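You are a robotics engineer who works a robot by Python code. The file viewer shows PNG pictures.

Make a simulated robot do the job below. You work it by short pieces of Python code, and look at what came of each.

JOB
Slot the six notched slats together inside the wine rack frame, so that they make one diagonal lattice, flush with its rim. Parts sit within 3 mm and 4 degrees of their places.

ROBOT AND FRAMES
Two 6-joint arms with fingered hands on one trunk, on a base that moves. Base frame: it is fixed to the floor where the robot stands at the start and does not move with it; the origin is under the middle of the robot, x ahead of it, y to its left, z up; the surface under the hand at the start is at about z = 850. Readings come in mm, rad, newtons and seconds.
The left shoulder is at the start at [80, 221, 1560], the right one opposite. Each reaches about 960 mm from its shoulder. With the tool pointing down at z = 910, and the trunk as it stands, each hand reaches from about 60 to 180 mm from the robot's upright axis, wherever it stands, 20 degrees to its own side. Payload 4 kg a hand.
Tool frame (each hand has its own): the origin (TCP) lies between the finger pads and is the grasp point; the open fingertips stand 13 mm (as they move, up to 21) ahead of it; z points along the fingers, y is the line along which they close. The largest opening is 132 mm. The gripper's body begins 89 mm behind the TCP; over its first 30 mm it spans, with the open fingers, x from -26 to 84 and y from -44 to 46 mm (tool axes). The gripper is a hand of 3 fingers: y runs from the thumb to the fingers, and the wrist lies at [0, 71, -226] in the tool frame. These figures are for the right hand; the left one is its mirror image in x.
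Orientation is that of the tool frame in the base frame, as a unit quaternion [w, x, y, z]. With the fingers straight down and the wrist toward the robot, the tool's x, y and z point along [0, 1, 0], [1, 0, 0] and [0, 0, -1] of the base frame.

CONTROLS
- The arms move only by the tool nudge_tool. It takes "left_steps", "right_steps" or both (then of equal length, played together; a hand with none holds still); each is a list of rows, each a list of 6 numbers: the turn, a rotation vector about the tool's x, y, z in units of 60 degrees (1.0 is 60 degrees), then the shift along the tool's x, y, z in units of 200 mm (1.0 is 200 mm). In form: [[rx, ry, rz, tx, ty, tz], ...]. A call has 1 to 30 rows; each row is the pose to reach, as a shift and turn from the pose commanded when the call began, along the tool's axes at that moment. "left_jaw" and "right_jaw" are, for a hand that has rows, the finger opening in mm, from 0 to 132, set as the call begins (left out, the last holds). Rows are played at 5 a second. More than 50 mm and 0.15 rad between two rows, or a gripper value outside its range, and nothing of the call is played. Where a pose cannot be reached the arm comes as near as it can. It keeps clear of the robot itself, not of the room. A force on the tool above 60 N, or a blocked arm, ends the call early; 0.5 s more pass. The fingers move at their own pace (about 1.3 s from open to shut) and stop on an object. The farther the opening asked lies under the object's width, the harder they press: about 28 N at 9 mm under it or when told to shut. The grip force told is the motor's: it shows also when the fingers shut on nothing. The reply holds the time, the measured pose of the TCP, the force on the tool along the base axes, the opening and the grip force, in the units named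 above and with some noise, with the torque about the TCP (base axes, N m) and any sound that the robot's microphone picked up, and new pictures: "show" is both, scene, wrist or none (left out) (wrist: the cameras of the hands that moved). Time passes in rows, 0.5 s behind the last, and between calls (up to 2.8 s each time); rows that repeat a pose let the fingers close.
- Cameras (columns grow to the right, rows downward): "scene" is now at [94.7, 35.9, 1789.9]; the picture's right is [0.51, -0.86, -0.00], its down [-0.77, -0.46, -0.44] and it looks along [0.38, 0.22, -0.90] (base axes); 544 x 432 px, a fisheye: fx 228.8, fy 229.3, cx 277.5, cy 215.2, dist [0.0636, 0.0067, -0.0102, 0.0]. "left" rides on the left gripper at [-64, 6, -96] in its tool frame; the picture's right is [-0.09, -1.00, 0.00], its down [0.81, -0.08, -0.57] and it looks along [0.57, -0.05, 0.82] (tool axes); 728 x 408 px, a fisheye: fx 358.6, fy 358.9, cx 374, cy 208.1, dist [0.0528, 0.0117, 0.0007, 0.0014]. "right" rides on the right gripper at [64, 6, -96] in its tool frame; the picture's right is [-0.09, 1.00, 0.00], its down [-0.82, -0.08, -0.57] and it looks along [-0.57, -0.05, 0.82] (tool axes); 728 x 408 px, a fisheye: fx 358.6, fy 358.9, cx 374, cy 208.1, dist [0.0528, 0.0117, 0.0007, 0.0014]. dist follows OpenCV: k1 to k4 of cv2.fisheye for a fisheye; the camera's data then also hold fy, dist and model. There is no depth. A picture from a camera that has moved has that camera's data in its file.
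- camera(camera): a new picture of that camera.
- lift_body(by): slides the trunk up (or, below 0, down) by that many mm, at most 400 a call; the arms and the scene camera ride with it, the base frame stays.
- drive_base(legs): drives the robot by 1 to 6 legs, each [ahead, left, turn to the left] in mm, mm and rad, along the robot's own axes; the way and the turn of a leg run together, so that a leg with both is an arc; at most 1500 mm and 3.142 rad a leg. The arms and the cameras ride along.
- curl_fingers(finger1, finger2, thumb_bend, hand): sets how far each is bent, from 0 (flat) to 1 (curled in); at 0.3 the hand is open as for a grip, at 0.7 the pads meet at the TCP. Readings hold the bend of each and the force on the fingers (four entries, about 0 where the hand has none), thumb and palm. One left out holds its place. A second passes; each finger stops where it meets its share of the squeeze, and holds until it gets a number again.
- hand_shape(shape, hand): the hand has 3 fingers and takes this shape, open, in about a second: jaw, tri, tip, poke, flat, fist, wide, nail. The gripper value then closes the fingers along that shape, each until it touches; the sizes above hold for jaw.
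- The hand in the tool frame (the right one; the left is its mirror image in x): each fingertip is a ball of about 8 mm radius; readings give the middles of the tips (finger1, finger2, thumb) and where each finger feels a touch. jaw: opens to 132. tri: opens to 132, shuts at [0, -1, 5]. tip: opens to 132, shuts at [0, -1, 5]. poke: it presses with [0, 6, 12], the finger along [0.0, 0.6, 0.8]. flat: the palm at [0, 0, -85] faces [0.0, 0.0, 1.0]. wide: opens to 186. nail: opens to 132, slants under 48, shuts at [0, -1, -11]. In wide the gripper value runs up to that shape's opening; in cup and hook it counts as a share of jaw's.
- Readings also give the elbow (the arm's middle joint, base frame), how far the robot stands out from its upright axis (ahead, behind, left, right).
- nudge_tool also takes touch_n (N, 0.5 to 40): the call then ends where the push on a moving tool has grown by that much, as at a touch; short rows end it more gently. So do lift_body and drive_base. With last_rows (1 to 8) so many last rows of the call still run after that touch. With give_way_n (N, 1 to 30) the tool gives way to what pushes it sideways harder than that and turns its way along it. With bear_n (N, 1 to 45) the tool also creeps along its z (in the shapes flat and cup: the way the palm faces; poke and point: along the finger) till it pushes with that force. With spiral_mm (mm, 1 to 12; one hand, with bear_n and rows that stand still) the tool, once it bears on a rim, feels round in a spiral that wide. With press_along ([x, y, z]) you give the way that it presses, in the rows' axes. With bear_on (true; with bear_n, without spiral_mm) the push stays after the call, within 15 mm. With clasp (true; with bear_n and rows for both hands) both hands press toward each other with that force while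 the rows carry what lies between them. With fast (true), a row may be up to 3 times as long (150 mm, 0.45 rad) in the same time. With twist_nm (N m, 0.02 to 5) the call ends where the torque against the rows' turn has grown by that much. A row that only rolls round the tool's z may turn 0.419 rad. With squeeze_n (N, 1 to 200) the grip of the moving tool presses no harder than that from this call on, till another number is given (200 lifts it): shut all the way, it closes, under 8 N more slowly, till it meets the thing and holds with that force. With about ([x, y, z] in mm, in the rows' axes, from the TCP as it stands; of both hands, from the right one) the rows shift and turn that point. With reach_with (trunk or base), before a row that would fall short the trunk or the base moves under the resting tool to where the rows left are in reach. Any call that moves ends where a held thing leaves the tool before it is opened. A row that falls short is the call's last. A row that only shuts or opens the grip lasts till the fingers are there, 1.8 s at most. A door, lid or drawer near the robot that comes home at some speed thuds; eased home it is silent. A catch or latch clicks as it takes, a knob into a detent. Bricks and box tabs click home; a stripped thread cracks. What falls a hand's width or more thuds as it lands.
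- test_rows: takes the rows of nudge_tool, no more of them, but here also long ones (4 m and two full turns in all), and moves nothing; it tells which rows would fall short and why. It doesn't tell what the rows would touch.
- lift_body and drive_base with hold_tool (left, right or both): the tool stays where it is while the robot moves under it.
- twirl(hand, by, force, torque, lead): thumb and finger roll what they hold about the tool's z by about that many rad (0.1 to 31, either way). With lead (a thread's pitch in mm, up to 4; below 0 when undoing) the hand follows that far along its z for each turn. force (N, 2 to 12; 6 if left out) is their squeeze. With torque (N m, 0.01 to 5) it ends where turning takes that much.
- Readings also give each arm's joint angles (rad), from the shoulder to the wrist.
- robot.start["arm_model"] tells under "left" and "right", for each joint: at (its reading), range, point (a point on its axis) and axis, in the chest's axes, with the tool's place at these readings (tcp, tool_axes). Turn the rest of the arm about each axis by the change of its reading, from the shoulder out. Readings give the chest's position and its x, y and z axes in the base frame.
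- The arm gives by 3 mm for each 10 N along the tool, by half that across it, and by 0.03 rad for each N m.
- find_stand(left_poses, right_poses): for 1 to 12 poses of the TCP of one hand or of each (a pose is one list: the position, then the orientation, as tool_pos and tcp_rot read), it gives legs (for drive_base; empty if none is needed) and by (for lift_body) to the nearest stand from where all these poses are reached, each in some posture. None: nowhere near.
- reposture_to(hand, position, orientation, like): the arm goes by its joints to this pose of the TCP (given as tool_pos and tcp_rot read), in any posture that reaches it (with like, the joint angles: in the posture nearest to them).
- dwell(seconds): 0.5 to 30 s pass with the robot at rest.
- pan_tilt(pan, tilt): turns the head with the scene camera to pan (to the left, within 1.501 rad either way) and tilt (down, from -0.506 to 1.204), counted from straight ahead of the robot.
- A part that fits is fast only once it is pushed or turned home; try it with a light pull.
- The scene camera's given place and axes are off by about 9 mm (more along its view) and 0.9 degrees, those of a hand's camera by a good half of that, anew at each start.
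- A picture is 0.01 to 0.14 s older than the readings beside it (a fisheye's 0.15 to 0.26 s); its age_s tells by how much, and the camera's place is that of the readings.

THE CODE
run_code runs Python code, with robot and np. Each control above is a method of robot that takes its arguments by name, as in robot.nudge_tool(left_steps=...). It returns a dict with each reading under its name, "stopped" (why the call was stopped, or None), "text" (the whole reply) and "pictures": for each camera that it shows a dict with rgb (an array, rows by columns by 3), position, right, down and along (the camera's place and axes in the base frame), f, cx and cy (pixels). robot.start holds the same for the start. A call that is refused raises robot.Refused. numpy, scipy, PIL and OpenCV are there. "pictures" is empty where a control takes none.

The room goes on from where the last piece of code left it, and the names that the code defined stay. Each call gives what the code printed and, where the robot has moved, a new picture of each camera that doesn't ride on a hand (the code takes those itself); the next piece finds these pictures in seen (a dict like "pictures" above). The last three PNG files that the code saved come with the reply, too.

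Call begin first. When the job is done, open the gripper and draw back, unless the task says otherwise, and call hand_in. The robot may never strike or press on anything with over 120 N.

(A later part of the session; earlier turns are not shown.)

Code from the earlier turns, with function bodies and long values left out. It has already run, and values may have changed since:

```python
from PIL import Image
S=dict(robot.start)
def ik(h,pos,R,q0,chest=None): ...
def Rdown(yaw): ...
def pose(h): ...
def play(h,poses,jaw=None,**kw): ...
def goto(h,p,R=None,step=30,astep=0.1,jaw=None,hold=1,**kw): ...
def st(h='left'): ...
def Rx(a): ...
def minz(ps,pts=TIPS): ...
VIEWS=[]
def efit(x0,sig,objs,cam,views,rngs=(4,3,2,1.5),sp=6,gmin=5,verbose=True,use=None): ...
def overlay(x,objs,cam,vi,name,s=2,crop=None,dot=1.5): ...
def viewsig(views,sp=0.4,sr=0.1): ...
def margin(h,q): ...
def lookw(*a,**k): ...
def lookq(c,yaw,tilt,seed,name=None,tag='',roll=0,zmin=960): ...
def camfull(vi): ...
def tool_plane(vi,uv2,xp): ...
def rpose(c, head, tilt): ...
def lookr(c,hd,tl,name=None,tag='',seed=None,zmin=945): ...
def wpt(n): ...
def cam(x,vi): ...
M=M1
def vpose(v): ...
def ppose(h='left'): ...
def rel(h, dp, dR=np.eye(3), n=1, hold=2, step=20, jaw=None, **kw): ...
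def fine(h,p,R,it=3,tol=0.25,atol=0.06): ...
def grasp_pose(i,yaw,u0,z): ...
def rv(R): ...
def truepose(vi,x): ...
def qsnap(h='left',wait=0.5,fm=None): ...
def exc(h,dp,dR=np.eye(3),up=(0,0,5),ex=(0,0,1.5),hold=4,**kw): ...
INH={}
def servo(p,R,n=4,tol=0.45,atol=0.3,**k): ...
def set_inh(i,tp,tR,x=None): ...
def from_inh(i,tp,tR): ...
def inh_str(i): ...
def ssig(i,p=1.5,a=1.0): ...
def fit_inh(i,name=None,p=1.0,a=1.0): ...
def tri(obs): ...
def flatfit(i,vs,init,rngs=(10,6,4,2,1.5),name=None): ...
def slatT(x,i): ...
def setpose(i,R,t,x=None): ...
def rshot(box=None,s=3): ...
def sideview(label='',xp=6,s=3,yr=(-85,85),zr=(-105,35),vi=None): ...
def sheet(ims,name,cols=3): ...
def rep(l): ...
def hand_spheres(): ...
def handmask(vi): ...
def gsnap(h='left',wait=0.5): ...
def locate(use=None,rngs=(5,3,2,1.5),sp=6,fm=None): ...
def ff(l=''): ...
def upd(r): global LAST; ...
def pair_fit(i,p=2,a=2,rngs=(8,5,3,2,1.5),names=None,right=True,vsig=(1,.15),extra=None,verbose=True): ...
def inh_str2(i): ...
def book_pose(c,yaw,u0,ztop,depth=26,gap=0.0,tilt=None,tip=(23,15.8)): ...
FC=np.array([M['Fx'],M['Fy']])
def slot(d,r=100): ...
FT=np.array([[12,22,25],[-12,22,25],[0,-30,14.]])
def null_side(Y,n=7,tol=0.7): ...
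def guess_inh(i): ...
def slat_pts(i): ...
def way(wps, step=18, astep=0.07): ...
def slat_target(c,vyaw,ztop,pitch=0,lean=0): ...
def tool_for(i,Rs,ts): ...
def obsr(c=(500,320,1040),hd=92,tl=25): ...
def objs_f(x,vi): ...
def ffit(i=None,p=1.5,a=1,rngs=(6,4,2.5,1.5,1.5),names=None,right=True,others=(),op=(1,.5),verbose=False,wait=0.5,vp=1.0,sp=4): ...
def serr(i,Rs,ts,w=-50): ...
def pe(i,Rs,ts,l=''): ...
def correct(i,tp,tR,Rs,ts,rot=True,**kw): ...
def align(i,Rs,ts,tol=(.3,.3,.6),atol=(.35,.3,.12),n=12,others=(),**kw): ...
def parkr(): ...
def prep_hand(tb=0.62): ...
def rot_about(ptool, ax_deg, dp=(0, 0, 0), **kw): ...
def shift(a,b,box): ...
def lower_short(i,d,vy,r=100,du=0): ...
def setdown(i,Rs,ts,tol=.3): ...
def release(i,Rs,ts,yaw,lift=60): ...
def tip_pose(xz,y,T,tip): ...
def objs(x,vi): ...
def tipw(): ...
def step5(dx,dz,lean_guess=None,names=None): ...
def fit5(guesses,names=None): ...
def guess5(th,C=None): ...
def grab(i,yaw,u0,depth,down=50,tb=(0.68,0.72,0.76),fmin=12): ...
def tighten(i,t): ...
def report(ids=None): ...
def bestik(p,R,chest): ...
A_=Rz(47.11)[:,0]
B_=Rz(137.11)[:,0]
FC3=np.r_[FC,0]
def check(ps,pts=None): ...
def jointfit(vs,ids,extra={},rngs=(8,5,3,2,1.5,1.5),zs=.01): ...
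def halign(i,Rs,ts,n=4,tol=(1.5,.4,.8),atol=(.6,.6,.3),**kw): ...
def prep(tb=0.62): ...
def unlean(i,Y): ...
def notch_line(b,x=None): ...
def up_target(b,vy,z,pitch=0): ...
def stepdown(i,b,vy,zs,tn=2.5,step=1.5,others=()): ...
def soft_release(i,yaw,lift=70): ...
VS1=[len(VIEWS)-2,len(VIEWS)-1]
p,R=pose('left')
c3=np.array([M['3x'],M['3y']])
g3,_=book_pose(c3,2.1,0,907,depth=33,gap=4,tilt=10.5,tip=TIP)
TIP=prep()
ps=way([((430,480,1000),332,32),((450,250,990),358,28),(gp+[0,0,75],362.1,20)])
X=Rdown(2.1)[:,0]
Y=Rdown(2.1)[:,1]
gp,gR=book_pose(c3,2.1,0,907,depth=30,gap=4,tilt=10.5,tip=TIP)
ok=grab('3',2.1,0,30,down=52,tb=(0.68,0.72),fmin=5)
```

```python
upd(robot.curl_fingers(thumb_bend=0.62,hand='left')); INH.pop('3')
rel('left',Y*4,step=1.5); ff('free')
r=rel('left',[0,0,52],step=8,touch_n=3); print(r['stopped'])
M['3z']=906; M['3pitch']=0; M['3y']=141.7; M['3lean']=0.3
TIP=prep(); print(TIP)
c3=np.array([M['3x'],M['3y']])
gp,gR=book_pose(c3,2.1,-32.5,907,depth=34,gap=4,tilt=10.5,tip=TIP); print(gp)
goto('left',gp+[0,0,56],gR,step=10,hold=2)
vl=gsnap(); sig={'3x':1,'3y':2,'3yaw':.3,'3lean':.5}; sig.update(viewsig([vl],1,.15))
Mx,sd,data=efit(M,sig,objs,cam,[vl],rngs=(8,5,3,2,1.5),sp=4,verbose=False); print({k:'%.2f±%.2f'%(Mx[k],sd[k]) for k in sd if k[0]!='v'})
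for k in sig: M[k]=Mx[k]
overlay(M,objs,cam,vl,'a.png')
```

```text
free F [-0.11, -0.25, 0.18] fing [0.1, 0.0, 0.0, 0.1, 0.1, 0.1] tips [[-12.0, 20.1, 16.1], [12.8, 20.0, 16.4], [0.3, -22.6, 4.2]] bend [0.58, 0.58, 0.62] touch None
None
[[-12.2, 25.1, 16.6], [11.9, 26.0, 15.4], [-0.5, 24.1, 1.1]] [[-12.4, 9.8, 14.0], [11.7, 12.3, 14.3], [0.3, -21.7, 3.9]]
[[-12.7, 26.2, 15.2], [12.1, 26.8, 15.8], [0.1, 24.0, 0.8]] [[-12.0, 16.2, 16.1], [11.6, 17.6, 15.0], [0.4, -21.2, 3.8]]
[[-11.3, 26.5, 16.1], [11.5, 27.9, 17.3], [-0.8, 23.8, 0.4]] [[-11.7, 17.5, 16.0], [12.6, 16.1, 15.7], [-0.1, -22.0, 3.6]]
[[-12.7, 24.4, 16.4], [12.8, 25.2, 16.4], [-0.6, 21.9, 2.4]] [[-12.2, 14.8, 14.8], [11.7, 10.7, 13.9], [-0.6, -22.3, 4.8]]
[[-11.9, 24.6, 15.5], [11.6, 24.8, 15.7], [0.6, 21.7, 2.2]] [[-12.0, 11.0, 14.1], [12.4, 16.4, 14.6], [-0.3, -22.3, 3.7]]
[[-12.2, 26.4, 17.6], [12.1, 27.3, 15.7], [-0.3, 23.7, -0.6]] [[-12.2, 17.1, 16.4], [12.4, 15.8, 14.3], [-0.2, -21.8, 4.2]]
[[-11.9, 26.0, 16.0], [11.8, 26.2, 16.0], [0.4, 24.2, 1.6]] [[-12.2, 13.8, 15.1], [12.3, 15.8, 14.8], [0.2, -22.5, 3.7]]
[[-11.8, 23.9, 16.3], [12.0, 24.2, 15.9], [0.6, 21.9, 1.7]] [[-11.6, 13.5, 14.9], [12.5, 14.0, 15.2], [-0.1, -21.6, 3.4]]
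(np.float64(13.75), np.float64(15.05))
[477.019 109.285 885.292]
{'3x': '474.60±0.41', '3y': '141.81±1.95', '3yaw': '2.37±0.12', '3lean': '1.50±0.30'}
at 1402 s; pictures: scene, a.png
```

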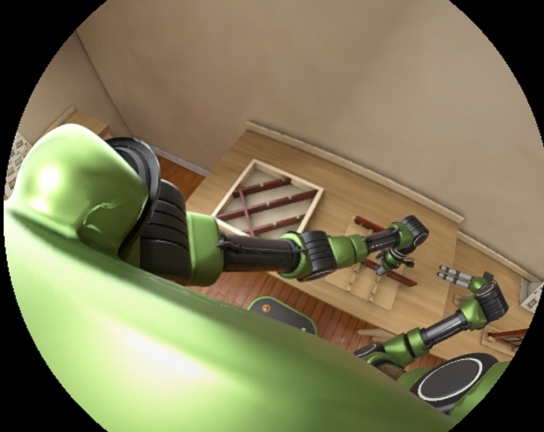

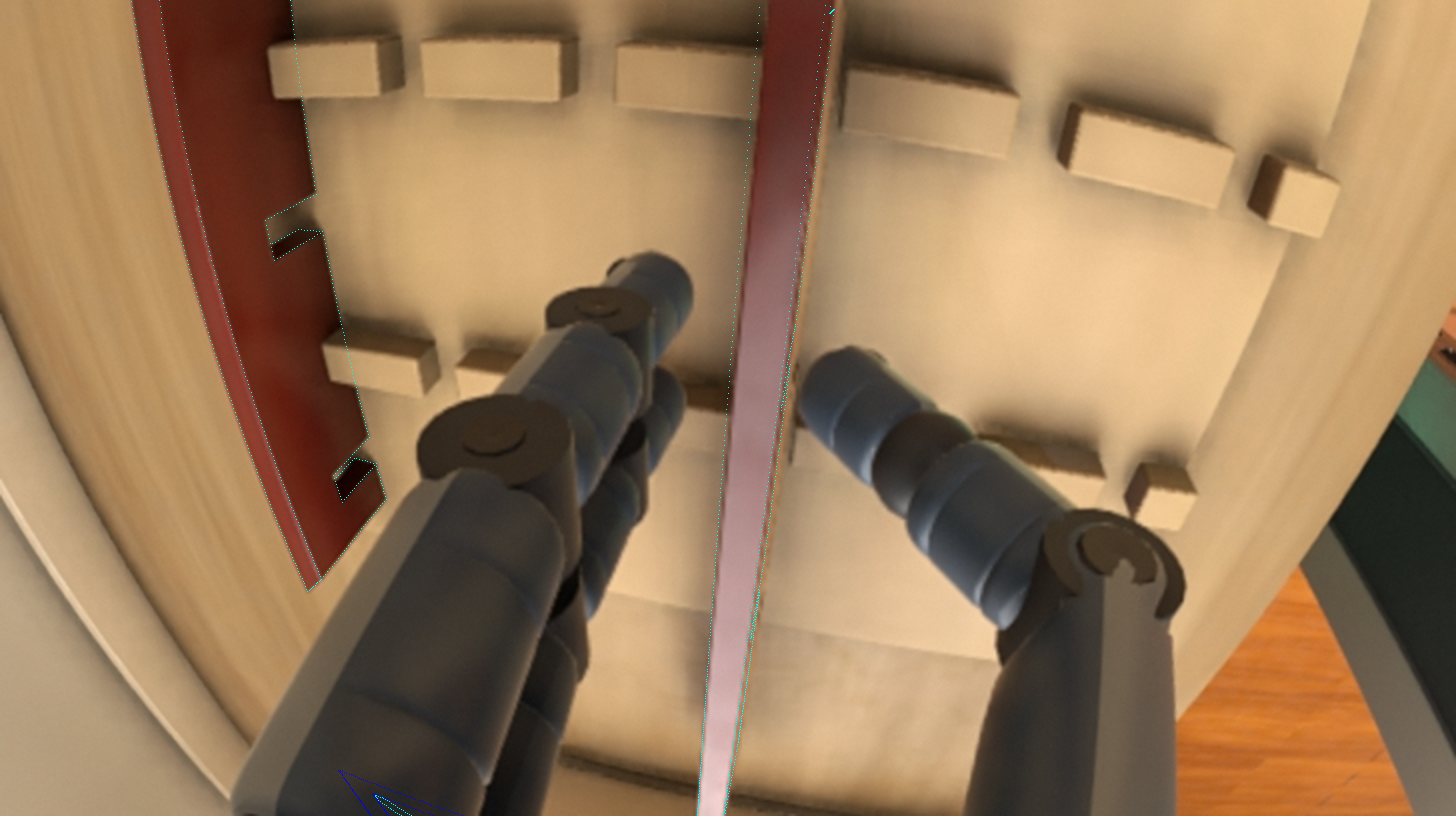

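```python
M.update({'3x':472.7,'3y':141.7,'3yaw':2.08,'3lean':0.3})
vl=gsnap(); sig={'3x':.7,'3y':1,'3yaw':.15,'3lean':.3}; sig.update(viewsig([vl],1,.15))
Mx,sd,data=efit(M,sig,objs,cam,[vl],rngs=(4,3,2,1.5),sp=4,verbose=False); print({k:'%.2f±%.2f'%(Mx[k],sd[k]) for k in sd if k[0]!='v'})
for k in sig: M[k]=Mx[k]
overlay(M,objs,cam,vl,'b.png')
c3=np.array([M['3x'],M['3y']])
gp,gR=book_pose(c3,2.1,-32.5,907,depth=34,gap=4,tilt=10.5,tip=TIP); print(gp)
servo(gp+[0,0,56],gR,tol=.7,atol=.5)
ok=grab('3',2.1,-32.5,34,down=56); print(ok); st('left')
```

```text
{'3x': '473.15±0.36', '3y': '141.69±0.99', '3yaw': '2.13±0.09', '3lean': '0.36±0.19'}
[476.08  109.274 885.292]
servo [-1.69  0.51  0.06] [-0.    0.01  0.04]
servo [-0.06  0.68  0.05] [0.04 0.02 0.06]
down F [-0.2, -0.16, -0.01] fing [0.0, 0.1, 0.0, 0.0, 0.0, 0.1] tips [[-11.6, 13.5, 14.9], [12.5, 14.0, 15.2], [-0.1, -21.6, 3.4]] bend [0.61, 0.61, 0.62] touch None
0.68 F [0.52, -0.15, -0.13] fing [0.4, 0.4, 0.0, 0.2, 0.0, 0.0] tips [[-11.6, 13.5, 14.9], [11.9, 14.9, 14.6], [0.1, -13.8, 5.3]] bend [0.61, 0.61, 0.68] touch None
nulled F [0.45, -0.04, -0.33] fing [0.5, 0.3, 0.1, 0.0, 0.0, 0.0] tips [[-11.6, 13.5, 14.9], [11.9, 14.9, 14.6], [0.1, -13.8, 5.3]] bend [0.61, 0.61, 0.69] touch [[-10.6, 6.9, 13.6], [12.0, 6.7, 12.9], None]
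0.72 F [-4.08, -0.93, 0.24] fing [3.8, 3.4, 0.0, 0.0, 11.6, 0.0] tips [[-12.0, 19.5, 16.0], [12.4, 17.3, 17.0], [0.4, -5.5, 3.2]] bend [0.59, 0.59, 0.7] touch [[-12.5, 16.8, -14.9], [11.9, 15.9, -13.7], [-0.1, 1.1, 4.3]]
side -2.47 side -1.56 side -0.52 nulled F [-0.77, -0.27, -0.07] fing [4.5, 4.1, 0.0, 0.0, 9.2, 0.1] tips [[-11.6, 19.7, 15.8], [11.9, 19.5, 15.5], [0.2, -3.7, 2.1]] bend [0.57, 0.58, 0.72] touch [[-11.9, 16.9, -13.9], [12.1, 17.1, -14.1], [-0.5, 2.5, 3.0]]
0.76 F [-2.67, -0.03, 0.31] fing [6.0, 5.5, 0.1, 0.0, 14.3, 0.0] tips [[-11.6, 21.8, 16.3], [11.6, 21.9, 16.2], [0.0, -0.9, -1.4]] bend [0.57, 0.57, 0.79] touch [[-12.0, 19.2, -13.6], [12.0, 19.8, -13.5], [0.2, 4.9, 0.4]]
side -0.9 side -0.45 nulled F [-0.31, 0.03, 0.18] fing [6.2, 5.8, 0.0, 0.0, 12.6, 0.1] tips [[-12.0, 23.1, 16.0], [11.7, 23.5, 15.7], [-0.2, 0.3, -1.1]] bend [0.56, 0.56, 0.79] touch [[-11.8, 19.5, -12.8], [11.7, 19.3, -13.5], [-0.4, 6.4, -1.0]]
n 276 median|r| 0.27 frac>1: 0.04
3 {'3x': '471.71±0.45', '3y': '143.05±1.48', '3z': '903.28±0.87', '3yaw': '2.16±0.14', '3lean': '3.55±0.23', '3pitch': '-0.43±0.47'} inhand t=[ 33.64  13.85 -17.08] rot=[ 6.82 -0.38 -0.08]
True
left t=1425 pos [461.2 109.7 884.5] yaw 2.13 z [ 0.179  0.005 -0.984] F [-0.4, 0.7, 0.0] T [-0.01, 0.04, -0.02] open 16.3 grip 11.9 q [-0.8   0.68  0.    0.65  0.38 -1.68  0.81]
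at 1425 s; pictures: scene, b.png, a.png
```

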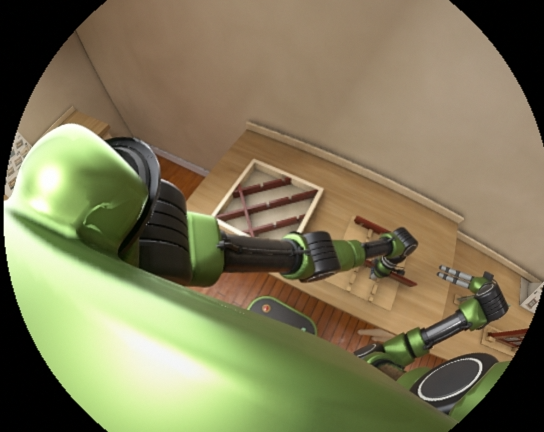

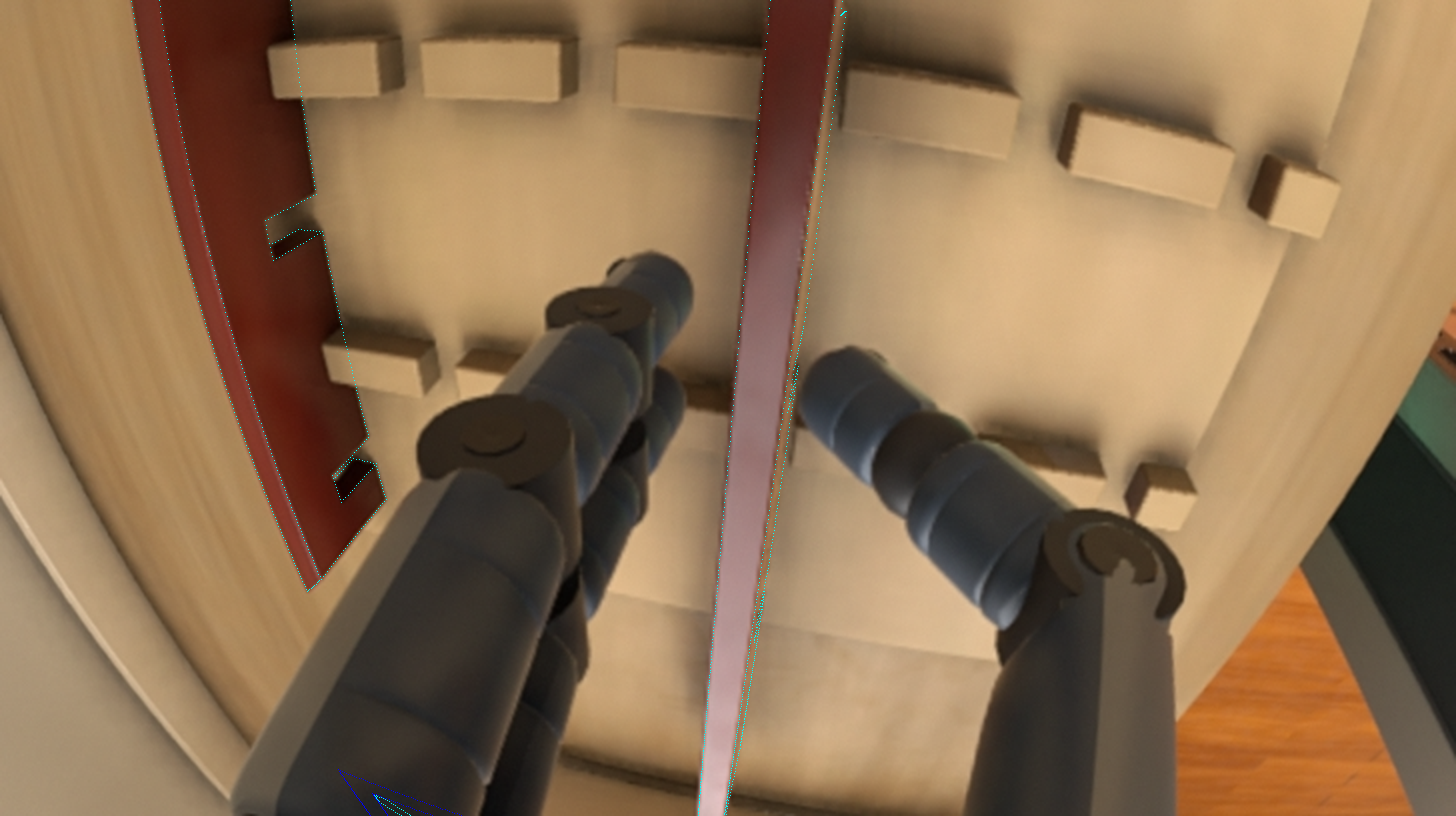

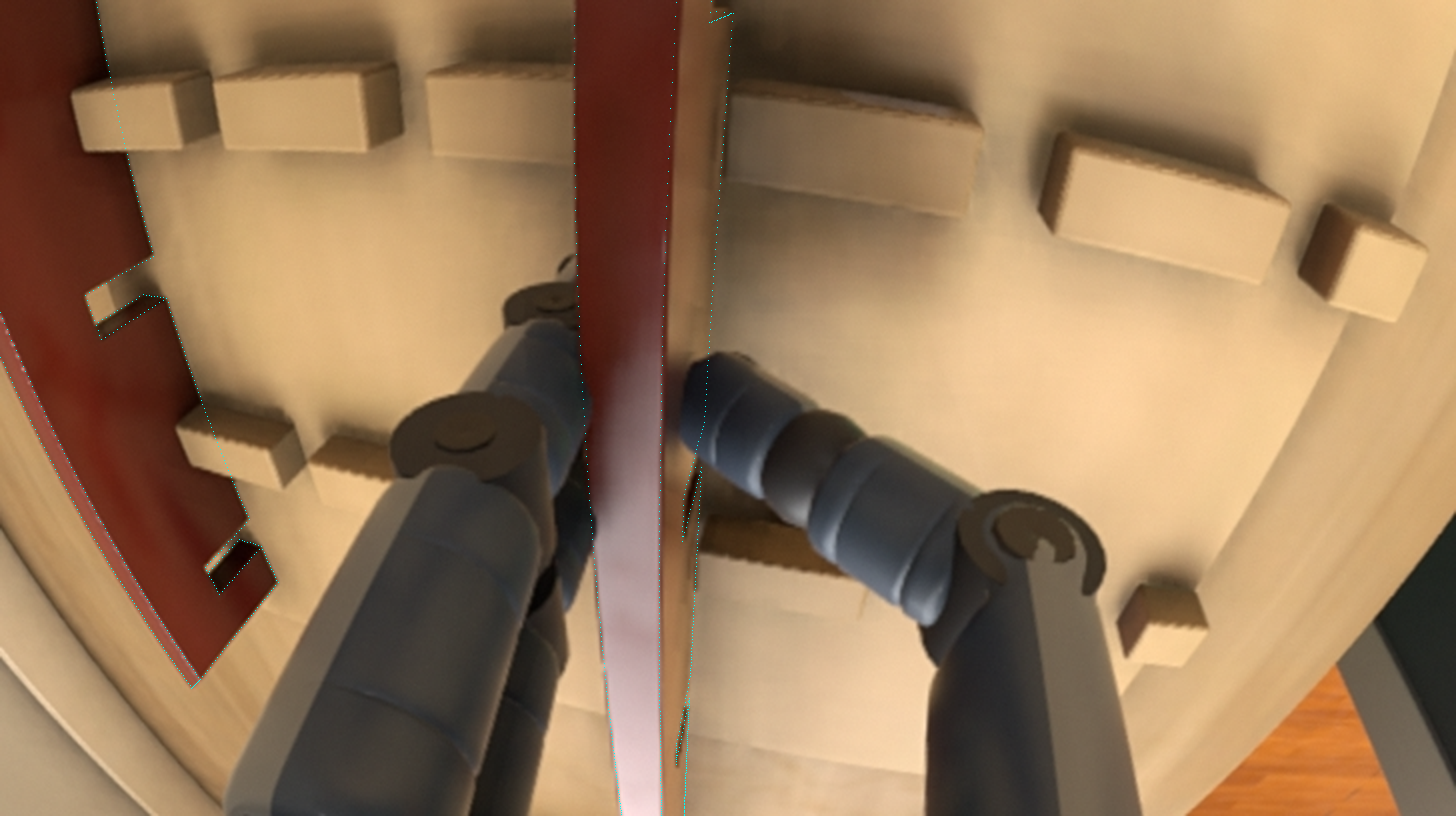

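```python
p,R=pose('left'); print(ik('left',p+[-3,0,0],Rdown(2.1)@Rx(-4.5),S['left_joint angles']))
unlean('3',Y)
tighten('3',0.805); null_side(Y); upd(robot.dwell(seconds=2)); ff()
if S['left_finger forces'][4]<18:
    tighten('3',round(S['left_bend'][2]+0.03,3)); null_side(Y); upd(robot.dwell(seconds=2)); ff()
unlean('3',Y); st('left')
```

```text
(array([-0.772,  0.833,  0.   ,  0.335,  0.437, -1.62 ,  0.728]), np.float64(3.1934312054299623e-13))
lean out F [-0.68, 0.23, 0.1] fing [6.3, 5.8, 0.1, 0.1, 12.9, 0.0] tips [[-12.0, 23.1, 16.0], [11.7, 23.5, 15.7], [-0.2, 0.3, -1.1]] bend [0.56, 0.56, 0.79] touch [[-11.6, 19.0, -13.5], [11.6, 19.2, -12.7], [0.1, 6.1, -0.7]]
nulled F [-0.8, 0.03, -0.19] fing [6.3, 5.7, 0.0, 0.0, 12.8, 0.0] tips [[-12.0, 23.1, 16.0], [11.7, 23.5, 15.7], [-0.2, 0.3, -1.1]] bend [0.56, 0.56, 0.79] touch [[-12.2, 18.9, -12.8], [11.6, 18.7, -12.8], [0.2, 5.6, -1.0]]
n 276 median|r| 0.23 frac>1: 0.02
3 {'3x': '473.87±0.43', '3y': '143.61±1.45', '3z': '902.87±0.86', '3yaw': '1.97±0.14', '3lean': '0.35±0.23', '3pitch': '-0.93±0.49'} inhand t=[ 34.56  14.01 -16.47] rot=[ 6.68 -1.04  0.05]
0.805 F [-4.25, -1.01, -0.3] fing [8.7, 8.0, 0.0, 0.0, 20.9, 0.0] tips [[-11.8, 24.9, 16.0], [11.1, 24.5, 15.9], [0.0, 2.4, -0.1]] bend [0.55, 0.55, 0.78] touch [[-11.0, 22.5, -14.7], [12.0, 22.1, -15.1], [-0.3, 8.2, -0.8]]
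n 272 median|r| 0.23 frac>1: 0.01
3 {'3x': '474.47±0.42', '3y': '145.91±1.03', '3z': '902.53±0.87', '3yaw': '1.95±0.15', '3lean': '-0.01±0.23', '3pitch': '-1.03±0.47'} inhand t=[ 36.46  16.08 -16.58] rot=[ 6.79 -1.14  0.01]
side -2.08 side -0.23 nulled F [-0.41, -0.15, -0.09] fing [9.3, 8.8, 0.0, 0.0, 18.5, 0.0] tips [[-11.9, 27.2, 16.6], [11.7, 26.7, 16.9], [0.1, 3.8, -1.8]] bend [0.54, 0.54, 0.78] touch [[-11.9, 23.6, -13.5], [11.7, 22.9, -14.2], [-0.8, 10.0, -1.5]]
 F [-0.54, -0.43, 0.03] fing [9.4, 8.8, 0.0, 0.0, 18.6, 0.0] tips [[-11.9, 27.2, 16.6], [11.7, 26.7, 16.9], [0.1, 3.8, -1.8]] bend [0.54, 0.54, 0.78] touch [[-12.4, 23.0, -14.0], [12.1, 22.4, -13.9], [0.4, 9.6, -1.5]]
lean out F [-1.2, -0.45, 0.07] fing [9.3, 8.8, 0.0, 0.1, 19.7, 0.0] tips [[-11.9, 27.2, 16.6], [11.7, 26.7, 16.9], [0.1, 4.0, -3.1]] bend [0.54, 0.54, 0.79] touch [[-12.4, 23.5, -15.3], [11.7, 22.9, -13.2], [0.6, 10.2, -1.9]]
side 0.15 nulled F [-0.15, -0.01, -1.43] fing [9.5, 9.0, 0.1, 0.1, 18.4, 0.1] tips [[-12.0, 28.3, 16.8], [12.0, 27.3, 17.4], [0.1, 4.0, -3.1]] bend [0.54, 0.54, 0.79] touch [[-12.0, 23.0, -14.8], [12.7, 23.6, -13.6], [0.2, 10.0, -2.9]]
n 276 median|r| 0.19 frac>1: 0.01
3 {'3x': '473.41±0.41', '3y': '146.95±1.15', '3z': '903.13±0.89', '3yaw': '1.95±0.14', '3lean': '0.16±0.22', '3pitch': '-1.26±0.54'} inhand t=[ 37.81  17.45 -15.75] rot=[ 4.12 -1.22  0.11]
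left t=1444 pos [457.8 109.5 885.7] yaw 2.19 z [ 0.078  0.003 -0.997] F [0.2, -0.4, -0.9] T [-0.03, 0.01, 0.04] open 17.0 grip 18.9 q [-0.78  0.79  0.    0.43  0.44 -1.66  0.75]
at 1444 s; pictures: scene, a.png
```

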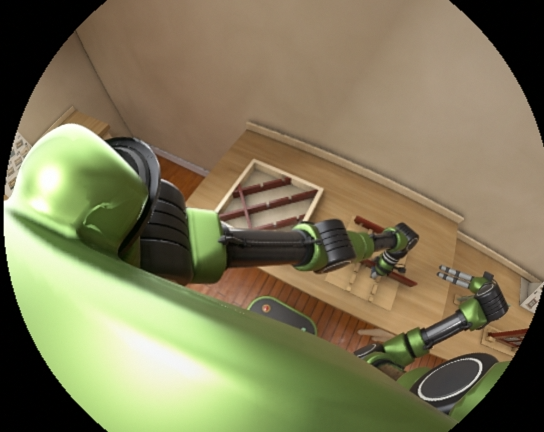

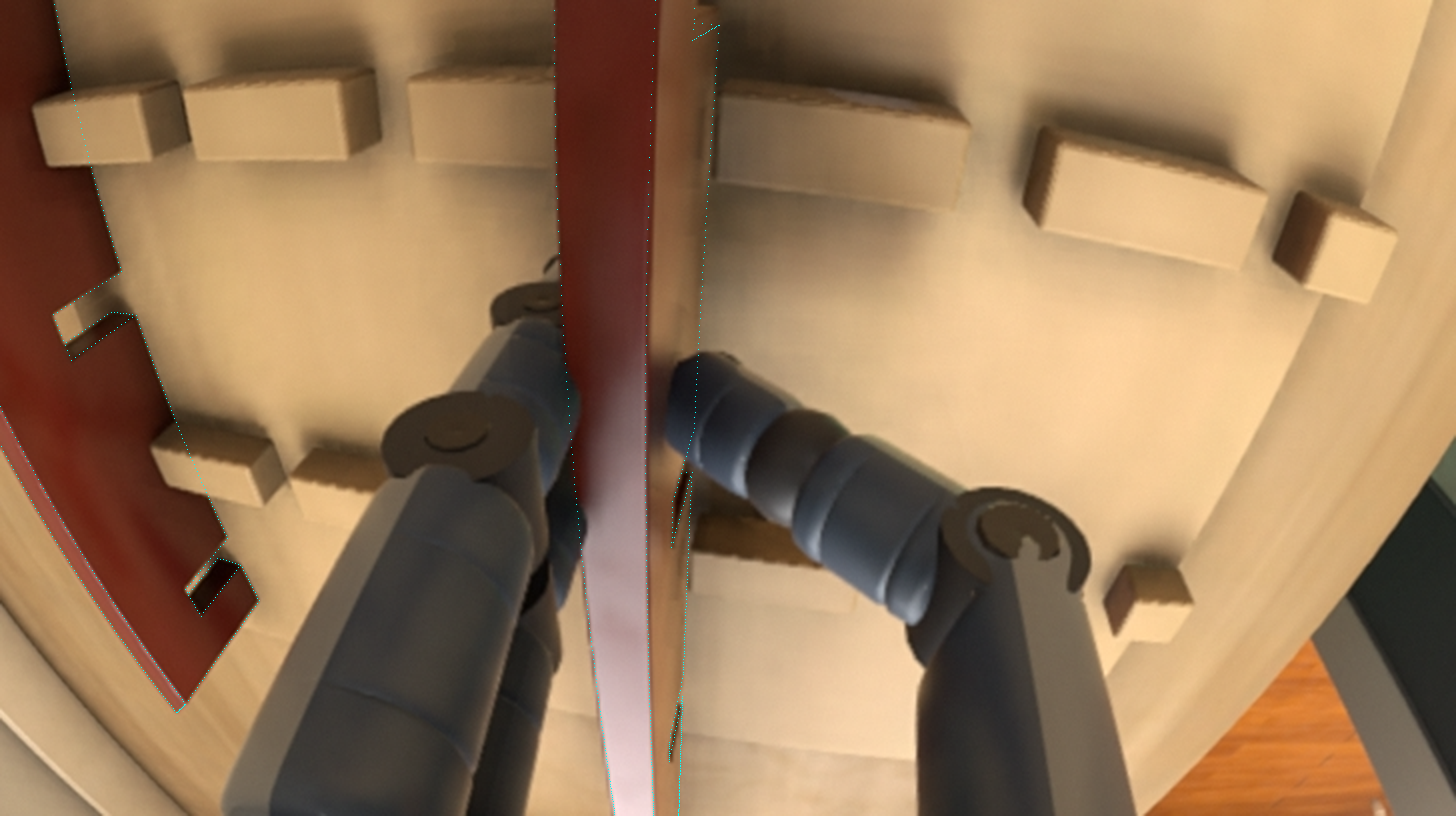

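```python
INH['3']=(INH['3'][0],np.array([33.5,17.5,-18.5]))
v0=gsnap()
r=rel('left',[0,0,8],step=2,touch_n=5); print(r['stopped']); ff('lift')
pair_fit('3',right=False,p=1,a=2,rngs=(8,5,3,2,1.5)); v1=len(VIEWS)-1
upd(robot.dwell(seconds=5)); ff()
pair_fit('3',right=False,p=1,a=2,rngs=(8,5,3,2,1.5),names=['a.png']); v2=len(VIEWS)-1
print(shift(v0,v1,(334,345,346,385)),shift(v1,v2,(334,345,346,385)))
```

```text
None
lift F [-0.19, -0.01, -1.29] fing [9.4, 9.0, 0.0, 0.1, 18.4, 0.1] tips [[-12.0, 28.3, 16.8], [12.0, 27.3, 17.4], [0.1, 4.0, -3.1]] bend [0.54, 0.54, 0.79] touch [[-12.2, 22.9, -14.9], [12.4, 22.3, -13.6], [-0.7, 8.8, -2.1]]
n 270 median|r| 0.28 frac>1: 0.03
3 {'3x': '472.53±0.39', '3y': '144.03±0.88', '3z': '913.80±0.69', '3yaw': '1.72±0.14', '3lean': '0.93±0.23', '3pitch': '-1.72±0.52'} inhand t=[ 34.39  16.8  -18.45] rot=[ 3.34 -1.61  0.31]
 F [0.11, -0.14, -1.7] fing [9.4, 9.1, 0.0, 0.0, 18.5, 0.0] tips [[-12.0, 28.3, 16.8], [12.0, 27.3, 17.4], [0.1, 4.0, -3.1]] bend [0.54, 0.54, 0.79] touch [[-12.1, 23.1, -14.8], [12.3, 22.1, -13.7], [0.9, 9.8, -1.5]]
n 272 median|r| 0.28 frac>1: 0.03
3 {'3x': '472.51±0.39', '3y': '144.61±0.79', '3z': '913.54±0.67', '3yaw': '1.66±0.14', '3lean': '0.96±0.23', '3pitch': '-1.99±0.50'} inhand t=[ 34.93  16.84 -18.18] rot=[ 3.32 -1.88  0.35]
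[-1.288 -0.685] [ 0.911 84.239]
at 1454 s; pictures: scene, a.png
```

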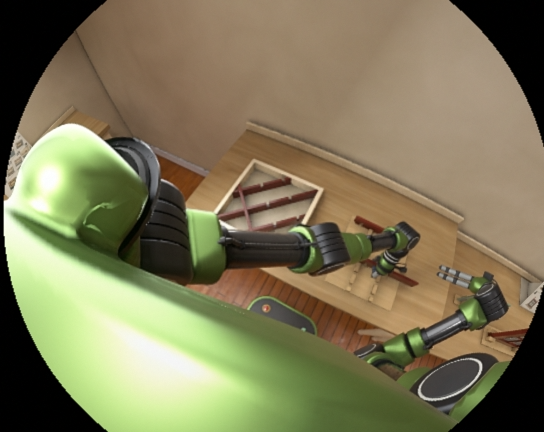

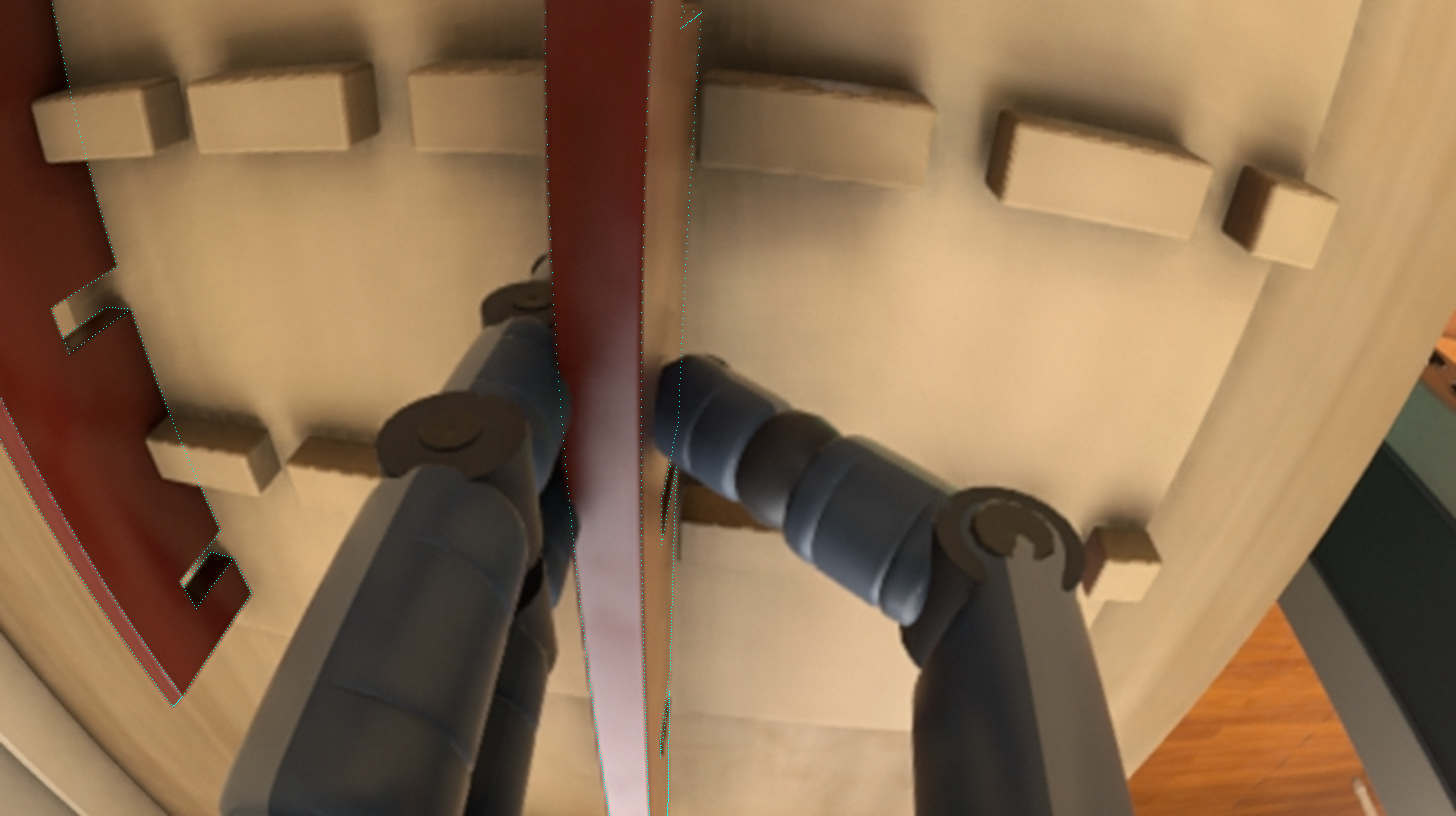

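```python
r=rel('left',[0,0,16],step=3,touch_n=5); print(r['stopped']); ff('lift')
pair_fit('3',right=False,p=1,a=2,rngs=(8,5,3,2,1.5)); v3=len(VIEWS)-1
upd(robot.dwell(seconds=6)); ff()
pair_fit('3',right=False,p=1,a=2,rngs=(8,5,3,2,1.5)); v4=len(VIEWS)-1
box=(270,0,370,408)
W=Image.new('RGB',(400*3,408*3))
for k,v in enumerate((v1,v2,v3,v4)): W.paste(Image.fromarray(VIEWS[v]['rgb']).crop(box).resize((300,408*3),Image.LANCZOS),(300*k,0))
W.save('a.png')
```

```text
None
lift F [-0.08, -0.23, -1.53] fing [9.4, 9.0, 0.0, 0.0, 18.4, 0.1] tips [[-12.0, 28.3, 16.8], [12.0, 27.3, 17.4], [0.1, 4.0, -3.1]] bend [0.54, 0.54, 0.79] touch [[-12.5, 23.2, -14.9], [11.8, 22.7, -13.5], [-0.6, 9.9, -1.8]]
n 282 median|r| 0.19 frac>1: 0.05
3 {'3x': '473.08±0.40', '3y': '145.37±0.71', '3z': '928.68±0.67', '3yaw': '1.79±0.13', '3lean': '0.74±0.21', '3pitch': '-1.62±0.45'} inhand t=[ 35.53  17.2  -17.04] rot=[ 3.64 -1.57  0.28]
 F [0.01, -0.09, -1.89] fing [9.4, 9.0, 0.0, 0.0, 18.5, 0.1] tips [[-12.0, 28.3, 16.8], [12.0, 27.3, 17.4], [0.1, 4.0, -3.1]] bend [0.54, 0.54, 0.79] touch [[-10.6, 22.9, -14.6], [12.2, 22.9, -13.5], [-0.1, 9.6, -3.2]]
n 286 median|r| 0.18 frac>1: 0.01
3 {'3x': '473.28±0.40', '3y': '146.09±0.68', '3z': '927.87±0.64', '3yaw': '1.79±0.12', '3lean': '0.55±0.20', '3pitch': '-1.74±0.43'} inhand t=[ 36.25  17.38 -16.27] rot=[ 3.83 -1.71  0.28]
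at 1464 s; pictures: scene, a.png
```

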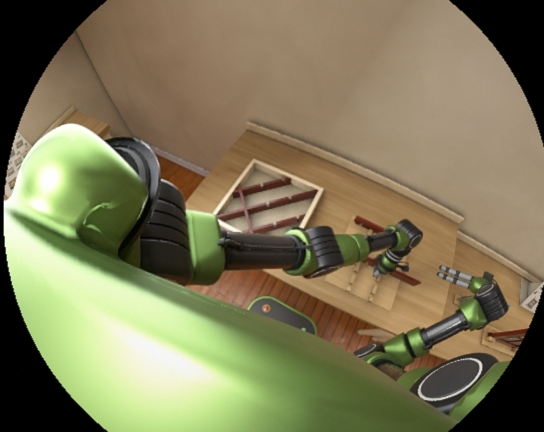

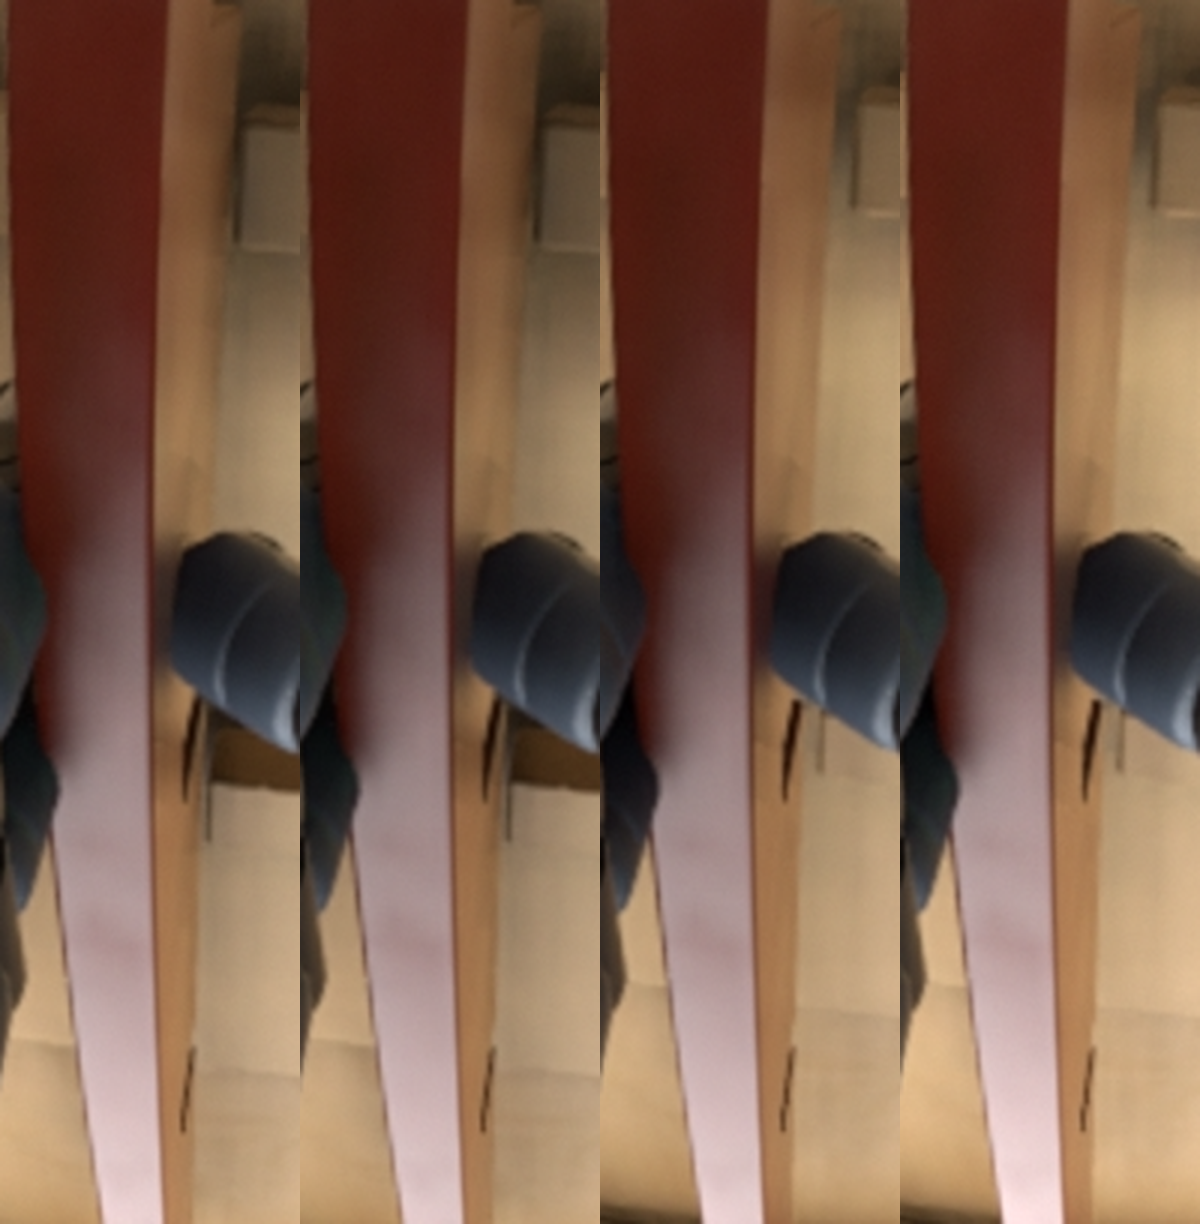

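```python
INH['3']=(INH['3'][0],np.array([33.8,17.2,-18.5]))
up=min(78,S['trunk travel left (down, up)'][1]-2)
r=upd(robot.lift_body(by=up)); print(r['stopped'],S['chest position'],S['trunk travel left (down, up)']); ff(); st('left')
Rs,ts=slat_target(FC,317.11,995); pT,RT=tool_for('3',Rs,ts); print(pT,rv(Rdown(317.11).T@RT))
p,R=pose('left')
ps=way([(p+[0,25,0],362,13),((455,290,982),345,29),((455,480,982),325,29),(pT+[0,0,3],317.1,17)],step=12)
okc=check(ps,slat_pts('3'))
if okc and minz(ps,slat_pts('3'))>932:
    r=play('left',ps+[ps[-1]]); print(r['stopped']); ff(); st('left')
```

```text
None [2.4, 313.2, 1586.4] [-838.0, 2.0]
 F [-0.29, -0.45, -1.49] fing [9.3, 9.0, 0.0, 0.0, 18.5, 0.0] tips [[-12.0, 28.3, 16.8], [12.0, 27.3, 17.4], [0.1, 4.0, -3.1]] bend [0.54, 0.54, 0.79] touch [[-11.5, 22.9, -15.5], [11.9, 23.1, -14.4], [-0.1, 10.1, -1.7]]
left t=1466 pos [456.5 109.8 988.5] yaw 2.03 z [ 0.076  0.001 -0.997] F [0.0, -0.2, -1.5] T [-0.06, -0.02, 0.0] open 17.0 grip 18.4 q [-0.78  0.71  0.    0.66  0.45 -1.8   0.82]
[461.067 606.336 974.397] [-3.829  1.71  -0.281]
ik worst 0.0 margin 0.09 q end [ 0.19  0.02  0.    1.66 -0.34 -1.91 -1.01] minz 944 x range 328..664
None
 F [-0.37, -0.01, -1.56] fing [9.5, 8.9, 0.1, 0.0, 19.0, 0.1] tips [[-12.0, 28.3, 16.8], [12.0, 27.3, 17.4], [0.3, 5.3, -3.1]] bend [0.53, 0.53, 0.79] touch [[-12.2, 22.5, -16.4], [10.7, 23.3, -14.8], [-0.5, 11.0, -3.2]]
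left t=1478 pos [461.4 605.6 976.7] yaw -42.90 z [ 0.211 -0.202 -0.957] F [0.9, -0.4, -2.8] T [-0.04, 0.07, 0.02] open 17.4 grip 19.1 q [ 0.18  0.02  0.    1.67 -0.34 -1.92 -1.  ]
at 1478 s; pictures: scene
```

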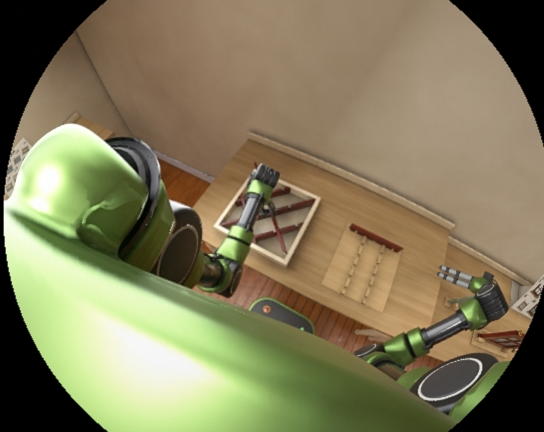

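```python
obsr((505,300,1055),92,24); st('right')
tp,tR,vs=ffit('3',p=3,a=2,rngs=(10,6,4,2.5,1.5,1.5),names=['a.png','b.png']); pe('3',Rs,ts); print(inh_str2('3'))
```

```text
4.84548828257601e-13
right t=1483 pos [510.7 397.1 994.3] yaw -178.27 z [-0.012  0.407 -0.914] F [-0.7, 0.3, 0.0] T [-0.02, 0.0, -0.01] open 186.2 grip 0.1 q [-0.52  0.09  0.    1.55 -0.04 -0.84 -2.48]
 3 du 1.69 dv 9.24 dz 6.05 | lean 13.71 pitch -1.73 yaw -0.00
inhand t=[ 33.19  16.99 -19.45] rot=[ 3.09 -1.43 -0.14]
at 1484 s; pictures: scene, a.png, b.png
```

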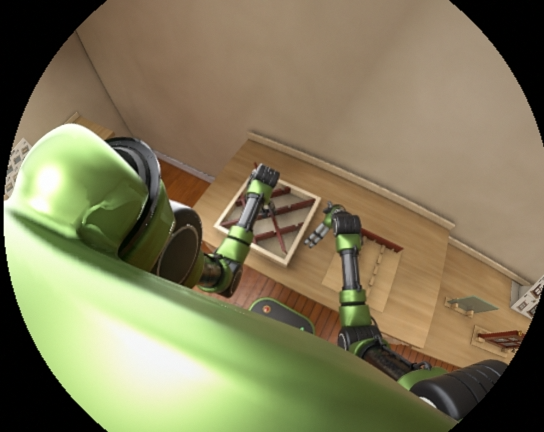

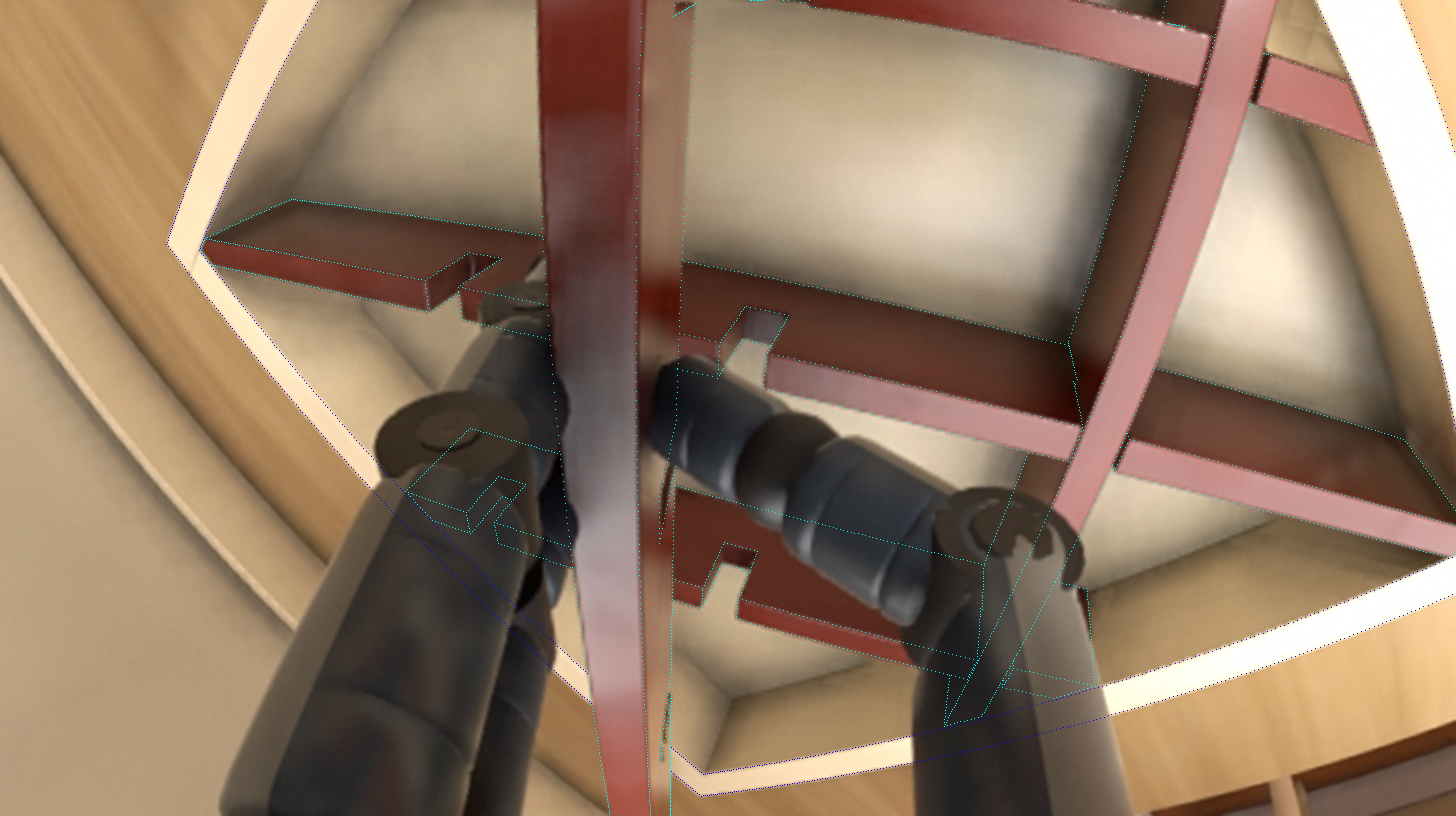

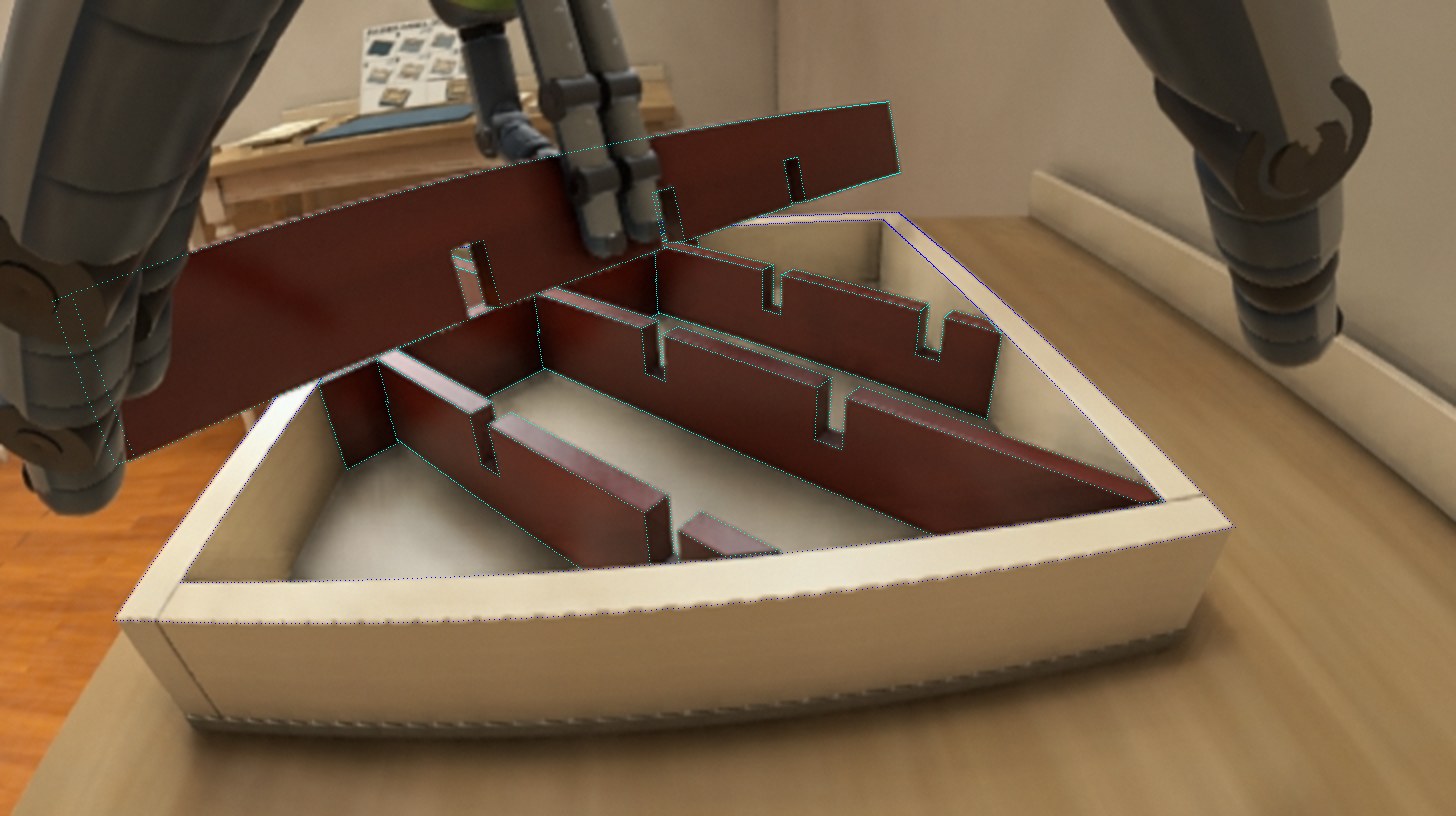

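```python
Rs,ts=up_target(0,317.11,968); pT,RT=tool_for('3',Rs,ts); q,e=ik('left',pT,RT,S['left_joint angles']); print(q,e,margin('left',q))
if e<1 and margin('left',q)>.03:
    align('3',Rs,ts,tol=(1,1,1.5),atol=(.45,.25,.25),n=5,touch_n=2.5,step=6); st('left')
    Rs,ts=up_target(0,317.11,961.5); ts=ts+A_*.2
    ok=align('3',Rs,ts,tol=(.35,.35,1.0),atol=(.5,.3,.13),n=8,touch_n=2.5); print(ok)
    ffit('3',names=['a.png','b.png']); pe('3',Rs,ts); print(inh_str2('3'))
```

```text
[ 0.062  0.116  0.     1.446 -0.511 -1.974 -0.908] 2.4552514171694893e-13 0.03275393102611801
al 3 du 1.30 dv 9.18 dz 33.06 | lean 13.75 pitch -1.73 yaw 0.01
al 3 du 0.21 dv 0.72 dz -0.74 | lean 0.79 pitch -0.14 yaw -0.41
al 3 du -0.53 dv 0.43 dz 0.69 | lean 0.35 pitch 0.16 yaw 0.09
left t=1489 pos [459.9 607.4 947.2] yaw -42.60 z [ 0.053 -0.012 -0.999] F [-0.1, -0.4, -2.6] T [-0.04, 0.05, 0.01] open 17.7 grip 18.7 q [ 0.06  0.1   0.    1.46 -0.52 -1.98 -0.9 ]
al 3 du -0.28 dv 0.34 dz 7.10 | lean 0.35 pitch 0.15 yaw 0.10
al 3 du 0.32 dv -0.28 dz -0.81 | lean 0.34 pitch 0.13 yaw 0.09
True
 3 du 0.30 dv -0.25 dz -0.77 | lean 0.33 pitch 0.13 yaw 0.10
inhand t=[ 33.29  16.84 -19.45] rot=[ 2.35 -1.53  0.22]
at 1492 s; pictures: scene, a.png, b.png
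```

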